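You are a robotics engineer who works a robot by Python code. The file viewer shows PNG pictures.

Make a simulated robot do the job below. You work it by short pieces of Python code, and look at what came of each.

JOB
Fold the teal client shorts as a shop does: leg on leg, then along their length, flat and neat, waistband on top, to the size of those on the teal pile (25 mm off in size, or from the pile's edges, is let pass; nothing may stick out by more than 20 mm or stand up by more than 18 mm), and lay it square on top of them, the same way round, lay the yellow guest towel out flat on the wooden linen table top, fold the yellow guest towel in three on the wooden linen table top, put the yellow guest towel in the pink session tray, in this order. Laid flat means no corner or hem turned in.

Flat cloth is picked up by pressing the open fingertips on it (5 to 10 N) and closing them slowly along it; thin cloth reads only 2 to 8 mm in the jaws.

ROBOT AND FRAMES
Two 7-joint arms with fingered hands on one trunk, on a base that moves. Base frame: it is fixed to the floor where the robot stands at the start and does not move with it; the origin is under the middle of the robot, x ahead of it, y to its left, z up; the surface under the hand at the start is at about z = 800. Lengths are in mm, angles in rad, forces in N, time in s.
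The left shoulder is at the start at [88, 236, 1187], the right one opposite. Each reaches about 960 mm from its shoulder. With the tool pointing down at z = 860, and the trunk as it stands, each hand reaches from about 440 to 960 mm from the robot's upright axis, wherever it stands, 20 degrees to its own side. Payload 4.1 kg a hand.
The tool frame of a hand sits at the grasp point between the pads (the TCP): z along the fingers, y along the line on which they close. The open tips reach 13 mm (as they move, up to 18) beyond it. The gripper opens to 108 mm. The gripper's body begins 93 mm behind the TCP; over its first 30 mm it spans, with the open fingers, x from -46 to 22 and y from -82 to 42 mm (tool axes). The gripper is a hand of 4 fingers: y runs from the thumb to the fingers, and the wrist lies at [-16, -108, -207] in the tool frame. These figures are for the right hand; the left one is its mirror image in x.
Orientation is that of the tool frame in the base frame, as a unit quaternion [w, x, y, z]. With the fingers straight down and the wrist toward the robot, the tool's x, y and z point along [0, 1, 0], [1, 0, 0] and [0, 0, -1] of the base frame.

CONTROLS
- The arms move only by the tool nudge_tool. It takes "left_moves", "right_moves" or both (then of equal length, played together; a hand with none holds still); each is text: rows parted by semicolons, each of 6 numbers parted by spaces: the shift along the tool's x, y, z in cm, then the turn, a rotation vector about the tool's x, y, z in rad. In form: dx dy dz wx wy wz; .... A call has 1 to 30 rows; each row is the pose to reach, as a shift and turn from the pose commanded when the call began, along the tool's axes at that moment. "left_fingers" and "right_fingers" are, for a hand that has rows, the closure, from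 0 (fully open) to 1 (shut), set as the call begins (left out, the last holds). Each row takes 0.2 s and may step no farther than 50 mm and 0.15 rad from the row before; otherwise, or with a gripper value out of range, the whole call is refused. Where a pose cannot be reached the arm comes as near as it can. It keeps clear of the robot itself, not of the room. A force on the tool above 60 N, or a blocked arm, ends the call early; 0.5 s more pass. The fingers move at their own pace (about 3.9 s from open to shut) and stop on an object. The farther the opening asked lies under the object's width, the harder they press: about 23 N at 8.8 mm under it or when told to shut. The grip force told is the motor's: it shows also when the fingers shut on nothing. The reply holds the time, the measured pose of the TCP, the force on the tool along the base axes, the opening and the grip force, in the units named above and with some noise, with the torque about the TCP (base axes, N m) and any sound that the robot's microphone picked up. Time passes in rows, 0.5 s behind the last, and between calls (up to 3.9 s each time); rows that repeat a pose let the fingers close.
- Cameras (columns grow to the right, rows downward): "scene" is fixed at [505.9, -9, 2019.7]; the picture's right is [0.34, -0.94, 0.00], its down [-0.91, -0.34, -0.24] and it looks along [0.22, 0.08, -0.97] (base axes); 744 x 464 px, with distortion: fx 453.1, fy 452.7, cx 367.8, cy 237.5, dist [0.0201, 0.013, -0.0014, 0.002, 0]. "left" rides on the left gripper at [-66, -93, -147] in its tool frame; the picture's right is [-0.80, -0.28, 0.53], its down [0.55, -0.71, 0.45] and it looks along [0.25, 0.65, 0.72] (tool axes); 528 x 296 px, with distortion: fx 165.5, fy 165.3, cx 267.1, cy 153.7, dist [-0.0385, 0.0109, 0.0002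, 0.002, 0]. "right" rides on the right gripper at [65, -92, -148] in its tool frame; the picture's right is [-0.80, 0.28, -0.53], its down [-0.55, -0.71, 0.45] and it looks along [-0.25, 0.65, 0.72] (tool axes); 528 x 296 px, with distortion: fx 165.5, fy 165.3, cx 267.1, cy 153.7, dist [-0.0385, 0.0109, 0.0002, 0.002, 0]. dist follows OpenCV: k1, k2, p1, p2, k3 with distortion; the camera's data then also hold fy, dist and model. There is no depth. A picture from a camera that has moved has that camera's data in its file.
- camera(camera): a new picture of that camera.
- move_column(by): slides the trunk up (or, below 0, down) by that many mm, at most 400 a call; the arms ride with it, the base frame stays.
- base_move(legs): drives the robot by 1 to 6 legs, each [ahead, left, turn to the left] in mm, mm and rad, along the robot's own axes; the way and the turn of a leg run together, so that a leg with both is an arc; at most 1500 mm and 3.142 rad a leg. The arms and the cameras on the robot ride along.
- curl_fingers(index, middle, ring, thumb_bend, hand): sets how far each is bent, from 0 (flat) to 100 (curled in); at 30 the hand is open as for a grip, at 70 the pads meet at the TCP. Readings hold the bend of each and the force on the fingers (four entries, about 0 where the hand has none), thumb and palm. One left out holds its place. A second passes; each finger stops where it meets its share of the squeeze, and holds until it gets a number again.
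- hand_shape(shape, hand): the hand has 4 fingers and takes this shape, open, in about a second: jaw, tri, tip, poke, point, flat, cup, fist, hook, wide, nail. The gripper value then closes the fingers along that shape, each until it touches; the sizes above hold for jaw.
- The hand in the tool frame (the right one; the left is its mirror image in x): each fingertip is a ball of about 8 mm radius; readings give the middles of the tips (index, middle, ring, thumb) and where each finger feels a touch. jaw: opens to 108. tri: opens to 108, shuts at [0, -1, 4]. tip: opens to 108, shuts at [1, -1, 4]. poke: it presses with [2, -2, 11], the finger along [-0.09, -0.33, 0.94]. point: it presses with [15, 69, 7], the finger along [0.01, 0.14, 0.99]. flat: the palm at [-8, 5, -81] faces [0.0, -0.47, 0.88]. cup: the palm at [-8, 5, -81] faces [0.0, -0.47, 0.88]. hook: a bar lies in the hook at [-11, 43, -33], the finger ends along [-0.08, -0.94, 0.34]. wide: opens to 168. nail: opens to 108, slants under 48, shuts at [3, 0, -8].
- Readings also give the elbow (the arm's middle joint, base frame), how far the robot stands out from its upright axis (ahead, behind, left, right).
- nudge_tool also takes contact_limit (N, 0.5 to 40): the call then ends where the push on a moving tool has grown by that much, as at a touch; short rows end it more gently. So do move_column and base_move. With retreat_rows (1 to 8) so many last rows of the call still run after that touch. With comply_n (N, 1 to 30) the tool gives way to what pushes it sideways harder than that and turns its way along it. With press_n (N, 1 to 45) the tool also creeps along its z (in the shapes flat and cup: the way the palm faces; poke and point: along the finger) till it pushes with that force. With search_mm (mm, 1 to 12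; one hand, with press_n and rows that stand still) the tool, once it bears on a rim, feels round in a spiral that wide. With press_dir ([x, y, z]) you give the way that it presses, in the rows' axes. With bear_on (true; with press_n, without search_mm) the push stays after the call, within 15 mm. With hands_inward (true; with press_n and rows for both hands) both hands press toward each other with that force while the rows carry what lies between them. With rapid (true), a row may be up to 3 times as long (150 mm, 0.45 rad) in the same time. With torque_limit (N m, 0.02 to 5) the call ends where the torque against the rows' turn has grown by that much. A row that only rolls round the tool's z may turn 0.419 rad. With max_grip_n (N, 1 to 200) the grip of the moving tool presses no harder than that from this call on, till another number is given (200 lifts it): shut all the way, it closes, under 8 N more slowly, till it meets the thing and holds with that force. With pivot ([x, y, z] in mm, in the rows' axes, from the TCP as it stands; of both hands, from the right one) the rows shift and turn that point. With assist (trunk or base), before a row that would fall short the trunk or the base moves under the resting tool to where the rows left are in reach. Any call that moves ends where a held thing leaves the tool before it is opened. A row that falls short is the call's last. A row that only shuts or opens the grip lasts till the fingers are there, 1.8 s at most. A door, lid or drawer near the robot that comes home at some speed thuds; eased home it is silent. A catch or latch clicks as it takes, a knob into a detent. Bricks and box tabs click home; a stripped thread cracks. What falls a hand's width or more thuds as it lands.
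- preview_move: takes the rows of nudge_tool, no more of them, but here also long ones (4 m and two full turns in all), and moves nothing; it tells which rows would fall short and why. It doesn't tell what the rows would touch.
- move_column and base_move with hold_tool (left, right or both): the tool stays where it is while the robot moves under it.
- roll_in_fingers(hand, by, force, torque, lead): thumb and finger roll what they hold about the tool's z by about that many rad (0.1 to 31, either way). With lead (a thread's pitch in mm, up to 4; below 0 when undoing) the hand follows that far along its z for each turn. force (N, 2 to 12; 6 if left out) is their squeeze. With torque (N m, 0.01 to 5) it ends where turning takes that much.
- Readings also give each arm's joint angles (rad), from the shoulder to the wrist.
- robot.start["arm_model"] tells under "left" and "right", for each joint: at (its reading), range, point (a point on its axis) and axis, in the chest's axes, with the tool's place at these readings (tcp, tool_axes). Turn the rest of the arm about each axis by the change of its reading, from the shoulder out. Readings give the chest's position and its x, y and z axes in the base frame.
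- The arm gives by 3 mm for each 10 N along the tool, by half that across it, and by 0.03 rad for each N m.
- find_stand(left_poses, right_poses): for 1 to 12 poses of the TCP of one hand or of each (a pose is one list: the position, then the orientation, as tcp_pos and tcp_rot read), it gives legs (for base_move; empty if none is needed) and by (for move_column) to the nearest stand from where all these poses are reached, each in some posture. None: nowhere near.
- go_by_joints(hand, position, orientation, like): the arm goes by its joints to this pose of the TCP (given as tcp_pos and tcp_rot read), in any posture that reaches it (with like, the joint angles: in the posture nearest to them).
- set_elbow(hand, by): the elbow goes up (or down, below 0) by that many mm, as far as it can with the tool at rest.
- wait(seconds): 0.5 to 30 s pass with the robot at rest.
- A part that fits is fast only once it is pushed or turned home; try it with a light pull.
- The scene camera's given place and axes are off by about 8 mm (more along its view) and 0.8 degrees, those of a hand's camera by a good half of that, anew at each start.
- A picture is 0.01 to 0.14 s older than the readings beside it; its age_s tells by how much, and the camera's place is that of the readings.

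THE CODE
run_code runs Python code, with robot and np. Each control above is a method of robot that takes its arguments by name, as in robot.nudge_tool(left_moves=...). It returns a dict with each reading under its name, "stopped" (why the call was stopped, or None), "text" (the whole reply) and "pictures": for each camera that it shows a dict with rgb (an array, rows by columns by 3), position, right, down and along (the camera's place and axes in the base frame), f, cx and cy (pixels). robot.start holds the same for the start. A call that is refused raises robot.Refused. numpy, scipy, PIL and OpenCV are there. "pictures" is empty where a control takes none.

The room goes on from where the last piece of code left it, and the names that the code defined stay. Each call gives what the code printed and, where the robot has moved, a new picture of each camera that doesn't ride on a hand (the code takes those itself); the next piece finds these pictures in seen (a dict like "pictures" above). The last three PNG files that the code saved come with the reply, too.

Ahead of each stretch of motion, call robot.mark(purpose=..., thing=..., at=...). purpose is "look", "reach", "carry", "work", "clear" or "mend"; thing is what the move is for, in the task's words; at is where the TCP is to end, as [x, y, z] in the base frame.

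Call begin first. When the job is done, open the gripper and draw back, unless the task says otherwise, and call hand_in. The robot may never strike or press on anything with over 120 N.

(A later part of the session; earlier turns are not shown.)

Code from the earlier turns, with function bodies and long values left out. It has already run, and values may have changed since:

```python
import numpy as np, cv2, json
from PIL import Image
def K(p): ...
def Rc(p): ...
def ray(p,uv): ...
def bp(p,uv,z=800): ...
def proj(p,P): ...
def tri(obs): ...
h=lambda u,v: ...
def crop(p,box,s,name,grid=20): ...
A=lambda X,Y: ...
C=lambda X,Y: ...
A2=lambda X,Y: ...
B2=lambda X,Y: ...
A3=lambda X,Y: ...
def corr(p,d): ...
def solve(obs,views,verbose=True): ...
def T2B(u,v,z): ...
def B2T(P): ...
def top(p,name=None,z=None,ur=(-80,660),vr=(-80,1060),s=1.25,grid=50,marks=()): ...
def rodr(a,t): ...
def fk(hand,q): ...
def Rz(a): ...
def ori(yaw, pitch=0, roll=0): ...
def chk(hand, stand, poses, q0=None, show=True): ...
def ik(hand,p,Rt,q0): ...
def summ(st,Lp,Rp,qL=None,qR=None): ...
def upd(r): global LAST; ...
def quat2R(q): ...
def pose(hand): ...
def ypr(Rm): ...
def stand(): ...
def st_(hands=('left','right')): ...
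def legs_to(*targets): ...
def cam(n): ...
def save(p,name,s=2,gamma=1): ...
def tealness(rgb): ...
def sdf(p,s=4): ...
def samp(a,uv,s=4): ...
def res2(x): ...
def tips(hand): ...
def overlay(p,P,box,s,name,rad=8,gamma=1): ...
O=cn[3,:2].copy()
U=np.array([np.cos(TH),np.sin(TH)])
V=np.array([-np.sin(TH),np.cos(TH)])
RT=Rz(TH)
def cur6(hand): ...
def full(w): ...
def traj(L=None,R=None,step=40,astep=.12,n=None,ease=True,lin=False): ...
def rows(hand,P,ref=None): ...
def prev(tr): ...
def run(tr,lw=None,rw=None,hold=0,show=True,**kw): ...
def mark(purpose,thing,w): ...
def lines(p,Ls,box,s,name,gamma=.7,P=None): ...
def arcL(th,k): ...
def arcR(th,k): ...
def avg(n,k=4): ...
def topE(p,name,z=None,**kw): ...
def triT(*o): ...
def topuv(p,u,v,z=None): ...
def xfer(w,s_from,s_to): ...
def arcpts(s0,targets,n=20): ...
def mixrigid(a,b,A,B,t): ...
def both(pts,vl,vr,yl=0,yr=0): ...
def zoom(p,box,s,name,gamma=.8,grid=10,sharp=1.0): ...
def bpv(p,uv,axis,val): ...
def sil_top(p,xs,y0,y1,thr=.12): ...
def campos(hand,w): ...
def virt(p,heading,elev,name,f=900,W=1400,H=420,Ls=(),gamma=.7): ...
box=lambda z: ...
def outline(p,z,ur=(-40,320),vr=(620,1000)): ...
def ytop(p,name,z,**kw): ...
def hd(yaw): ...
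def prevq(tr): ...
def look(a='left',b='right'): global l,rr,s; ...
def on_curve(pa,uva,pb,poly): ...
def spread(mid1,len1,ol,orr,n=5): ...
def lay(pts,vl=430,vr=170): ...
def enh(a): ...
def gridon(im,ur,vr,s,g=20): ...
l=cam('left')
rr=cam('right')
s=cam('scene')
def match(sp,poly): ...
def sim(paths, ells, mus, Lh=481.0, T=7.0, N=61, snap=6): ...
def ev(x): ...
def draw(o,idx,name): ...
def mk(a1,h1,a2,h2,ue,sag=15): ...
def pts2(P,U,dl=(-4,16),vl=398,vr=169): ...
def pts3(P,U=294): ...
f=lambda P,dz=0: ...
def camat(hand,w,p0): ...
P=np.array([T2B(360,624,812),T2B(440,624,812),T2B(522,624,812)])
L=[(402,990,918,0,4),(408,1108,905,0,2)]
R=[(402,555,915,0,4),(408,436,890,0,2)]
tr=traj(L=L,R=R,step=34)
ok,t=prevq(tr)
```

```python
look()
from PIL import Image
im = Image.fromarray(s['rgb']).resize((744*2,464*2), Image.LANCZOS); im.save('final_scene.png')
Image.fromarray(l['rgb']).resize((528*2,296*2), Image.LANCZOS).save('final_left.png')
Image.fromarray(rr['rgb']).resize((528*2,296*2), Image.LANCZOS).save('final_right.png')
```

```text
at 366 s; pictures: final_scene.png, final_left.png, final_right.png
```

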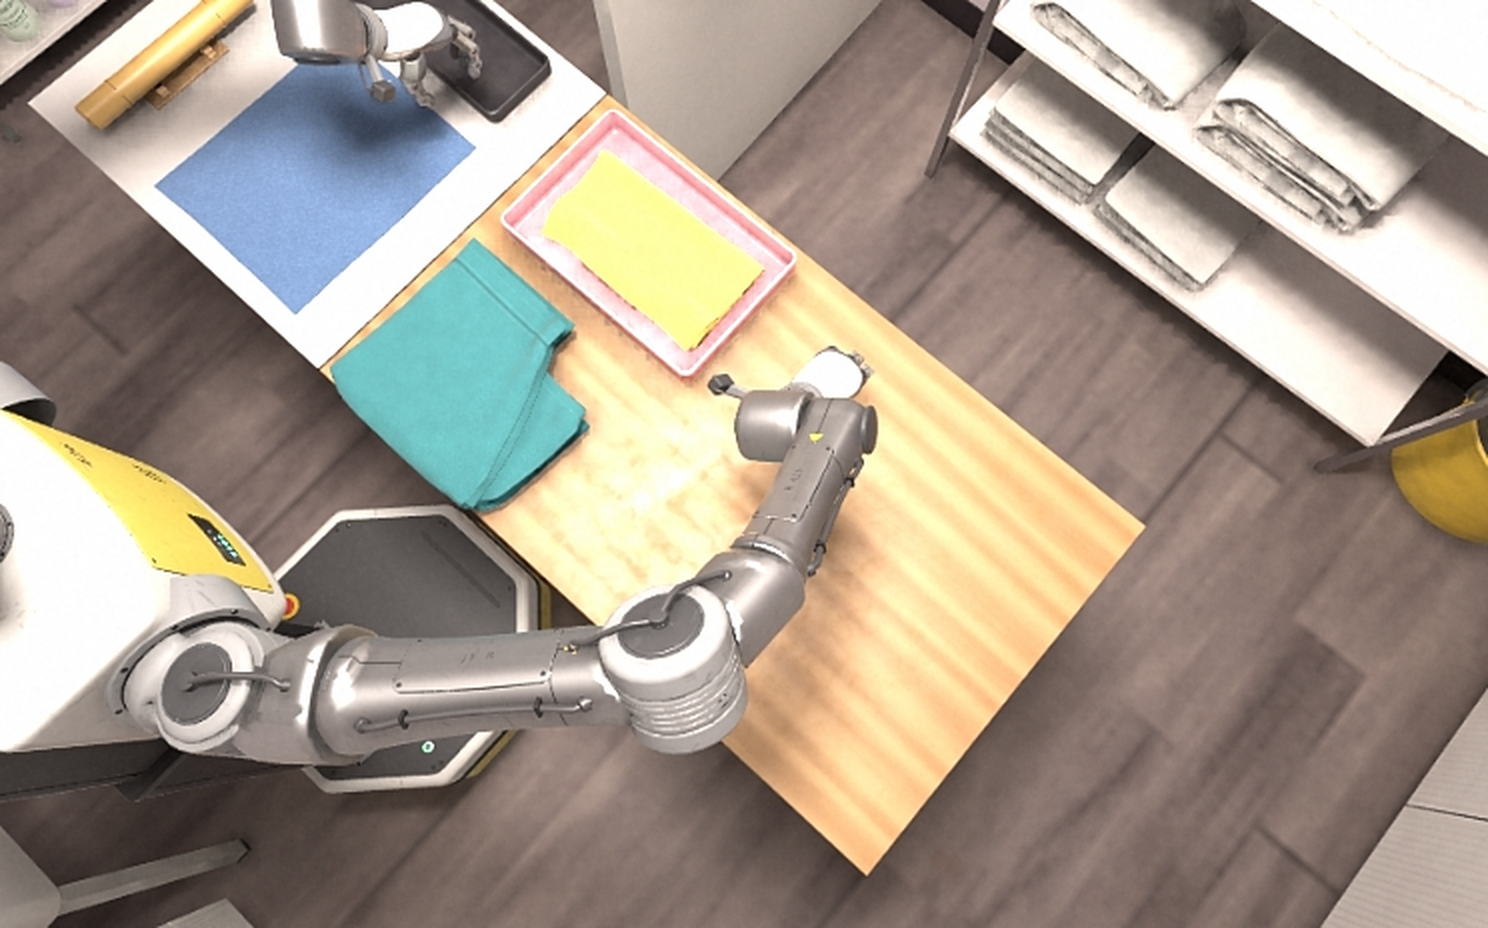

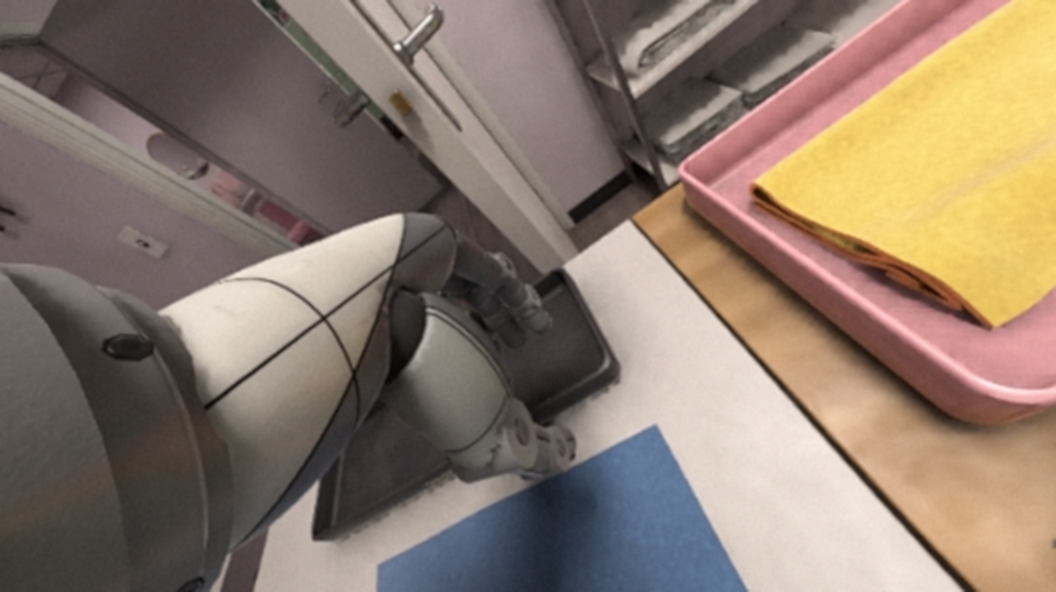

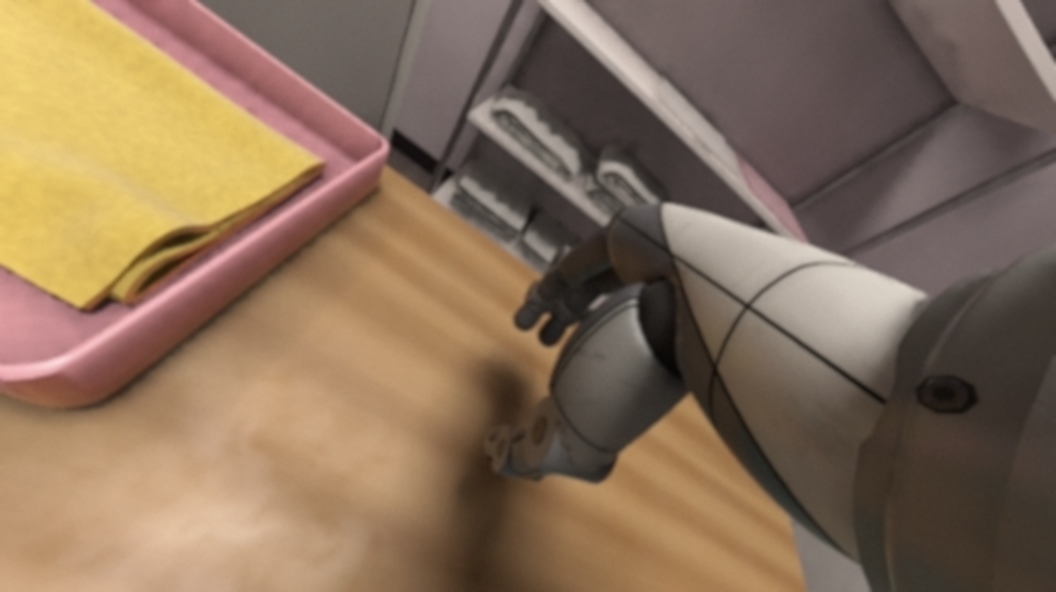

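```python
zoom(l,(355,70,528,185),7,'zl.png')
zoom(rr,(0,60,185,175),7,'zr.png')
top(s,'zt.png',z=835,ur=(-60,620),vr=(540,1040),s=1.6)
st_()
```

```text
t 366.5 stand [-315.9  817.9    0.  1182.9]
  left [ 409.3 1108.   906.3] ypr [-0.2  2.4  0.2] F [ 0.7  0.7 -0.7] w 55.6 g 0.0 ff [0.0, 0.0, 0.0, 0.0, 0.0, 0.0] q [ 1.5   1.14 -1.7   1.5  -1.95  0.7  -2.18]
  right [407.8 435.3 889.8] ypr [0.2 2.  0.1] F [0.4 0.5 0.7] w 56.0 g 0.0 ff [0.0, 0.0, 0.1, 0.0, 0.0, 0.0] q [ 1.64  1.19 -2.12  1.38 -1.58  0.36 -2.47]
at 366 s; pictures: zl.png, zr.png, zt.png
```

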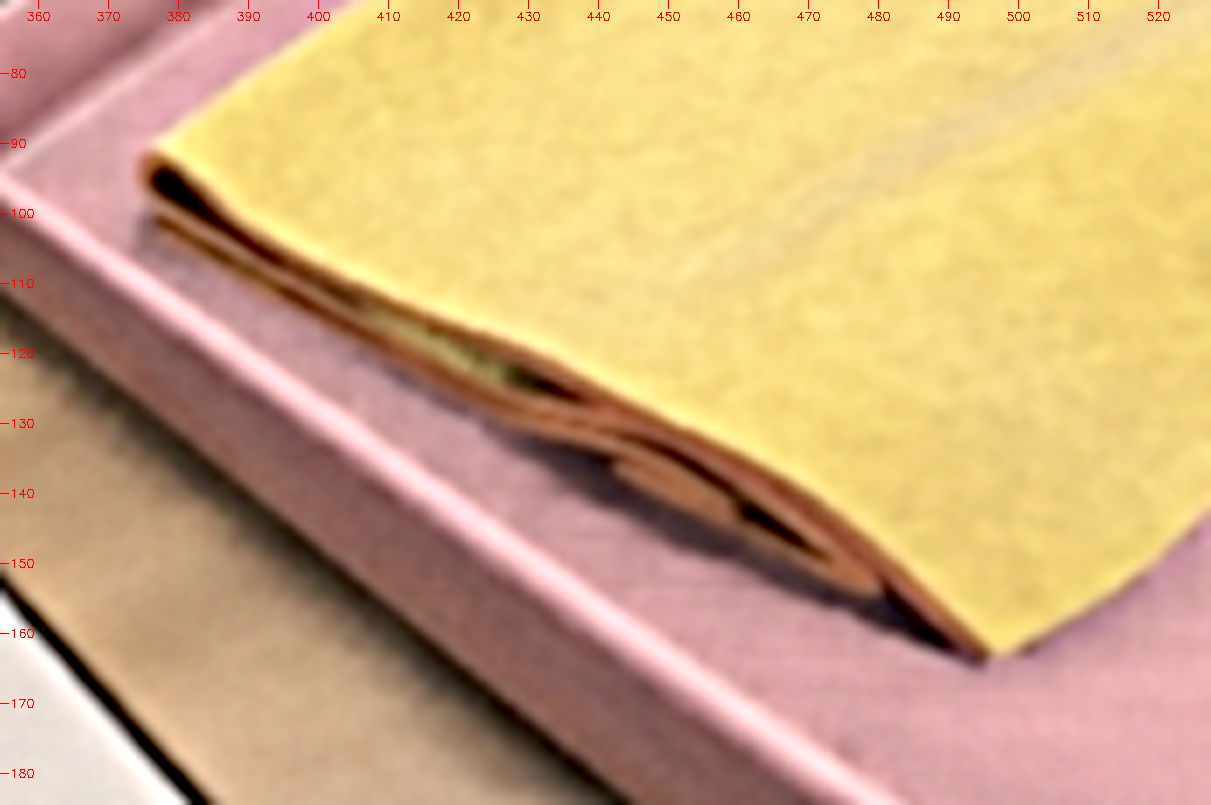

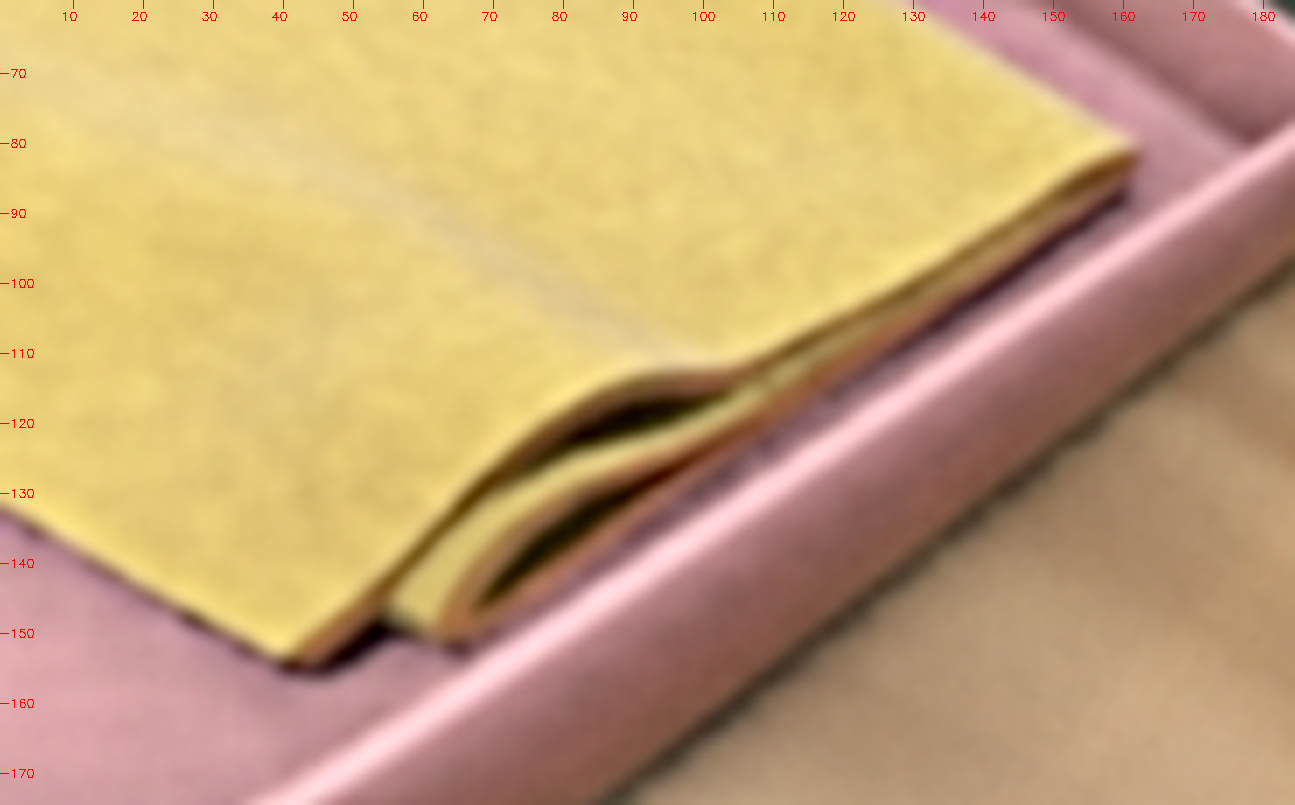

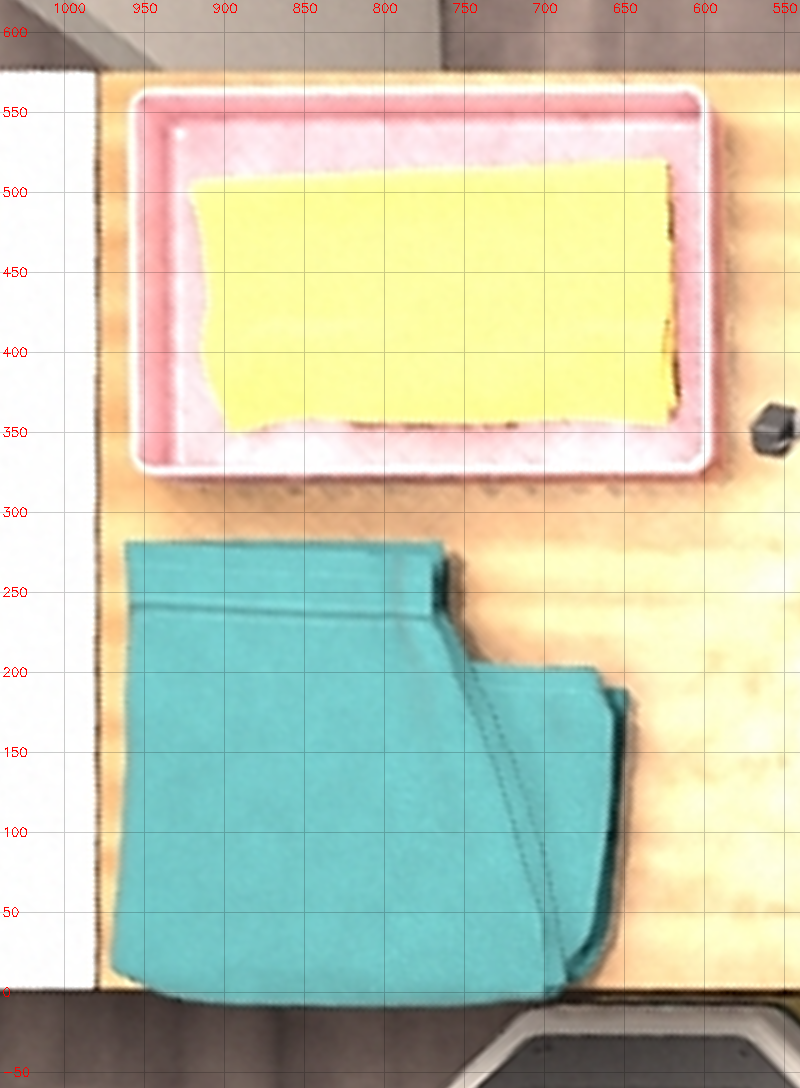

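```python
Lw=(360,1108,990,0,2,0); Rw=(360,435,985,0,2,0)
tr=traj(L=[Lw],R=[Rw],step=25)
pv=robot.preview_move(left_moves=rows('left',tr['left']),right_moves=rows('right',tr['right']))
print(pv['text'][:600])
```

```text
every row is in reach
left fingertips at the last pose, as now bent (base frame): [[1108.0, 640.0, 986.0], [1115.0, 657.0, 987.0], [1122.0, 674.0, 991.0], [1045.0, 676.0, 987.0]]
right fingertips at the last pose, as now bent (base frame): [[879.0, 27.0, 982.0], [872.0, 10.0, 981.0], [866.0, -7.0, 986.0], [807.0, 41.0, 980.0]]
at 366 s; pictures: scene
```

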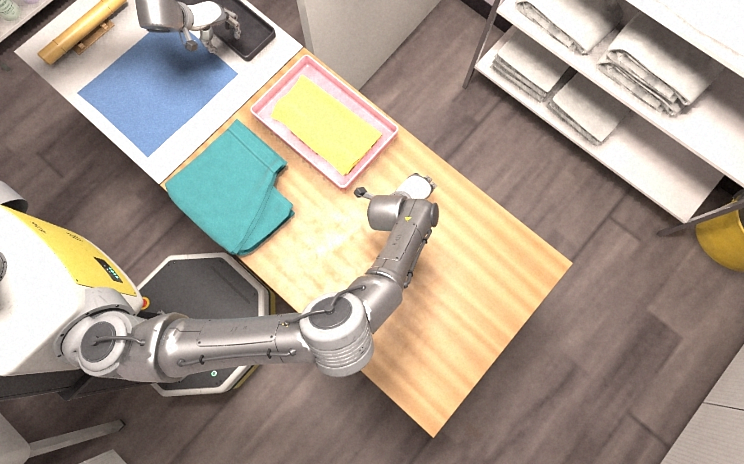

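```python
mark('clear','yellow guest towel',Rw)
r=run(tr,lw=108,rw=108)
print(r.get('stopped'))
look()
top(s,'zt.png',z=835,ur=(-60,620),vr=(540,1040),s=1.6)
save(l,'fl.png'); save(rr,'fr.png')
```

```text
t 368.3 stand [-315.9  817.9    0.  1183.8]
  left [ 361.2 1107.6  990.4] ypr [-0.1  1.8  0.3] F [ 2.5  0.2 -0.7] w 105.7 g 0.1 ff [0.1, 0.1, 0.1, 0.0, 0.0, 0.0] q [ 1.64  1.29 -1.7   1.7  -1.87  0.83 -2.19]
  right [360.  435.1 984.6] ypr [-0.4  2.1  0.1] F [-0.1 -0.7 -0.6] w 103.2 g 0.0 ff [0.0, 0.1, 0.1, 0.0, 0.0, 0.0] q [ 1.86  1.37 -2.14  1.6  -1.61  0.52 -2.44]
None
at 368 s; pictures: scene, zt.png, fl.png, fr.png
```

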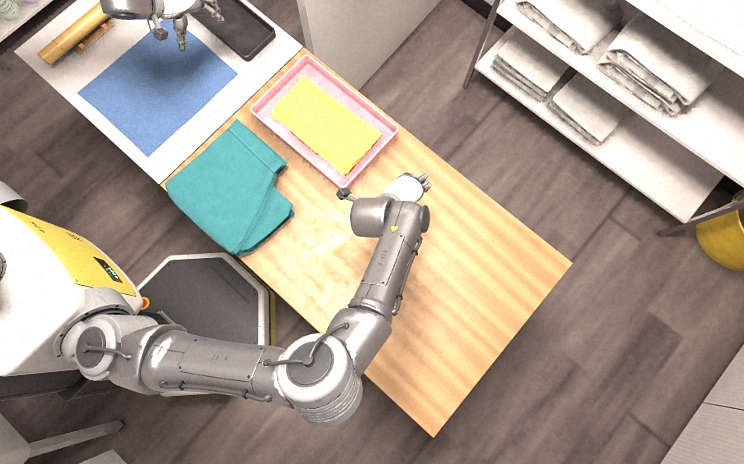

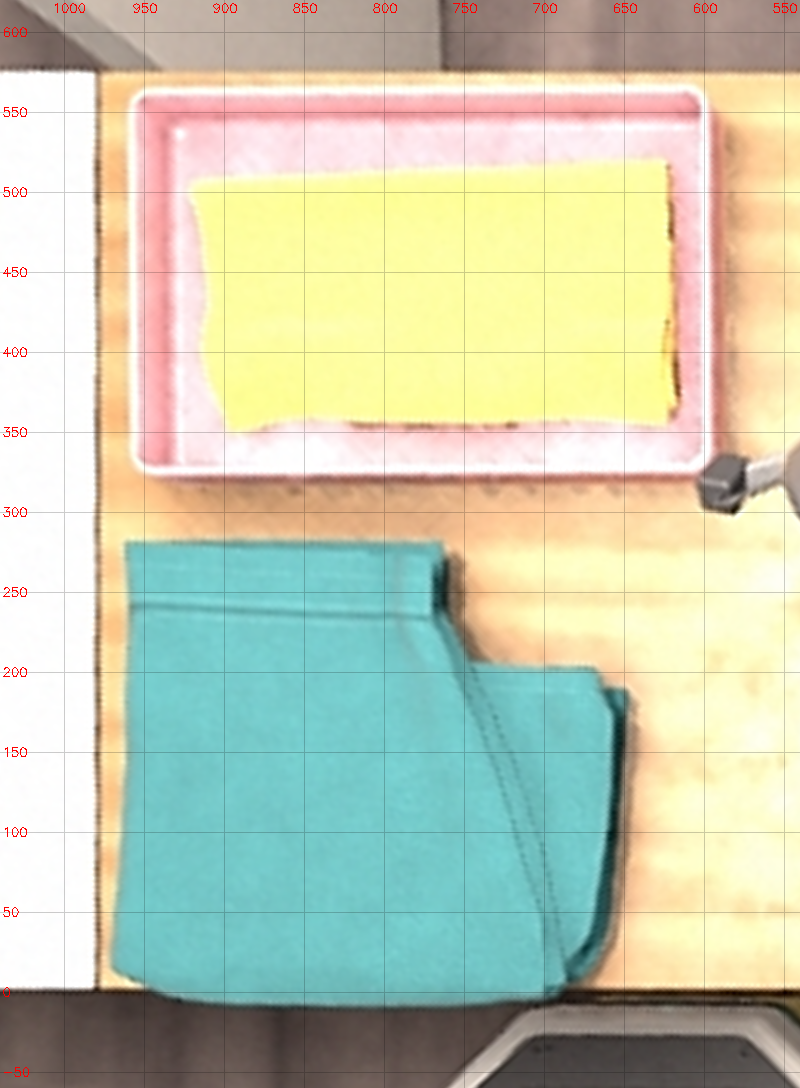

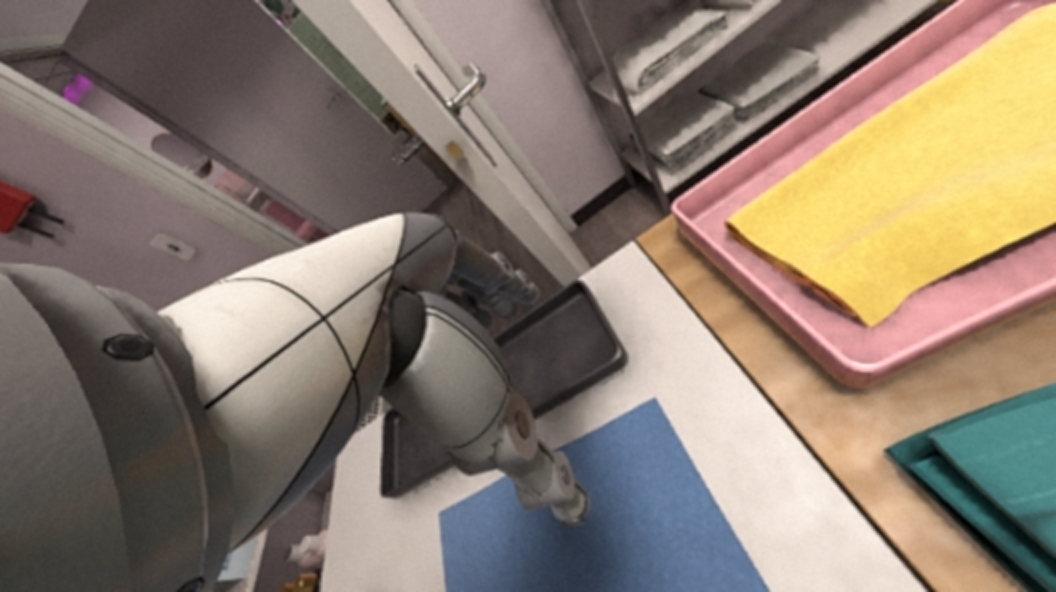

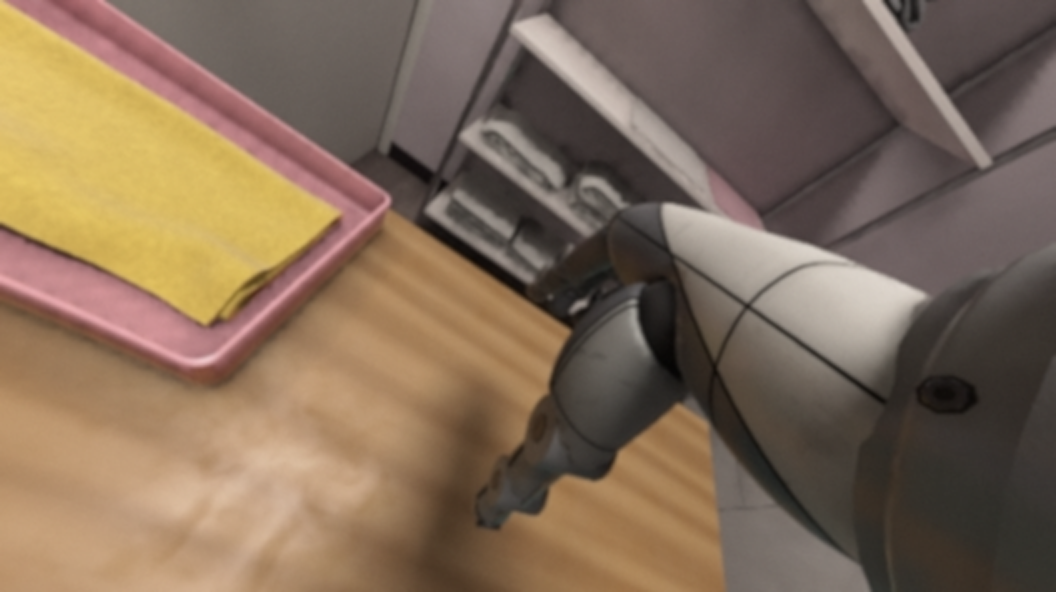

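Request:
hand_in()

```text
Handed in.
```

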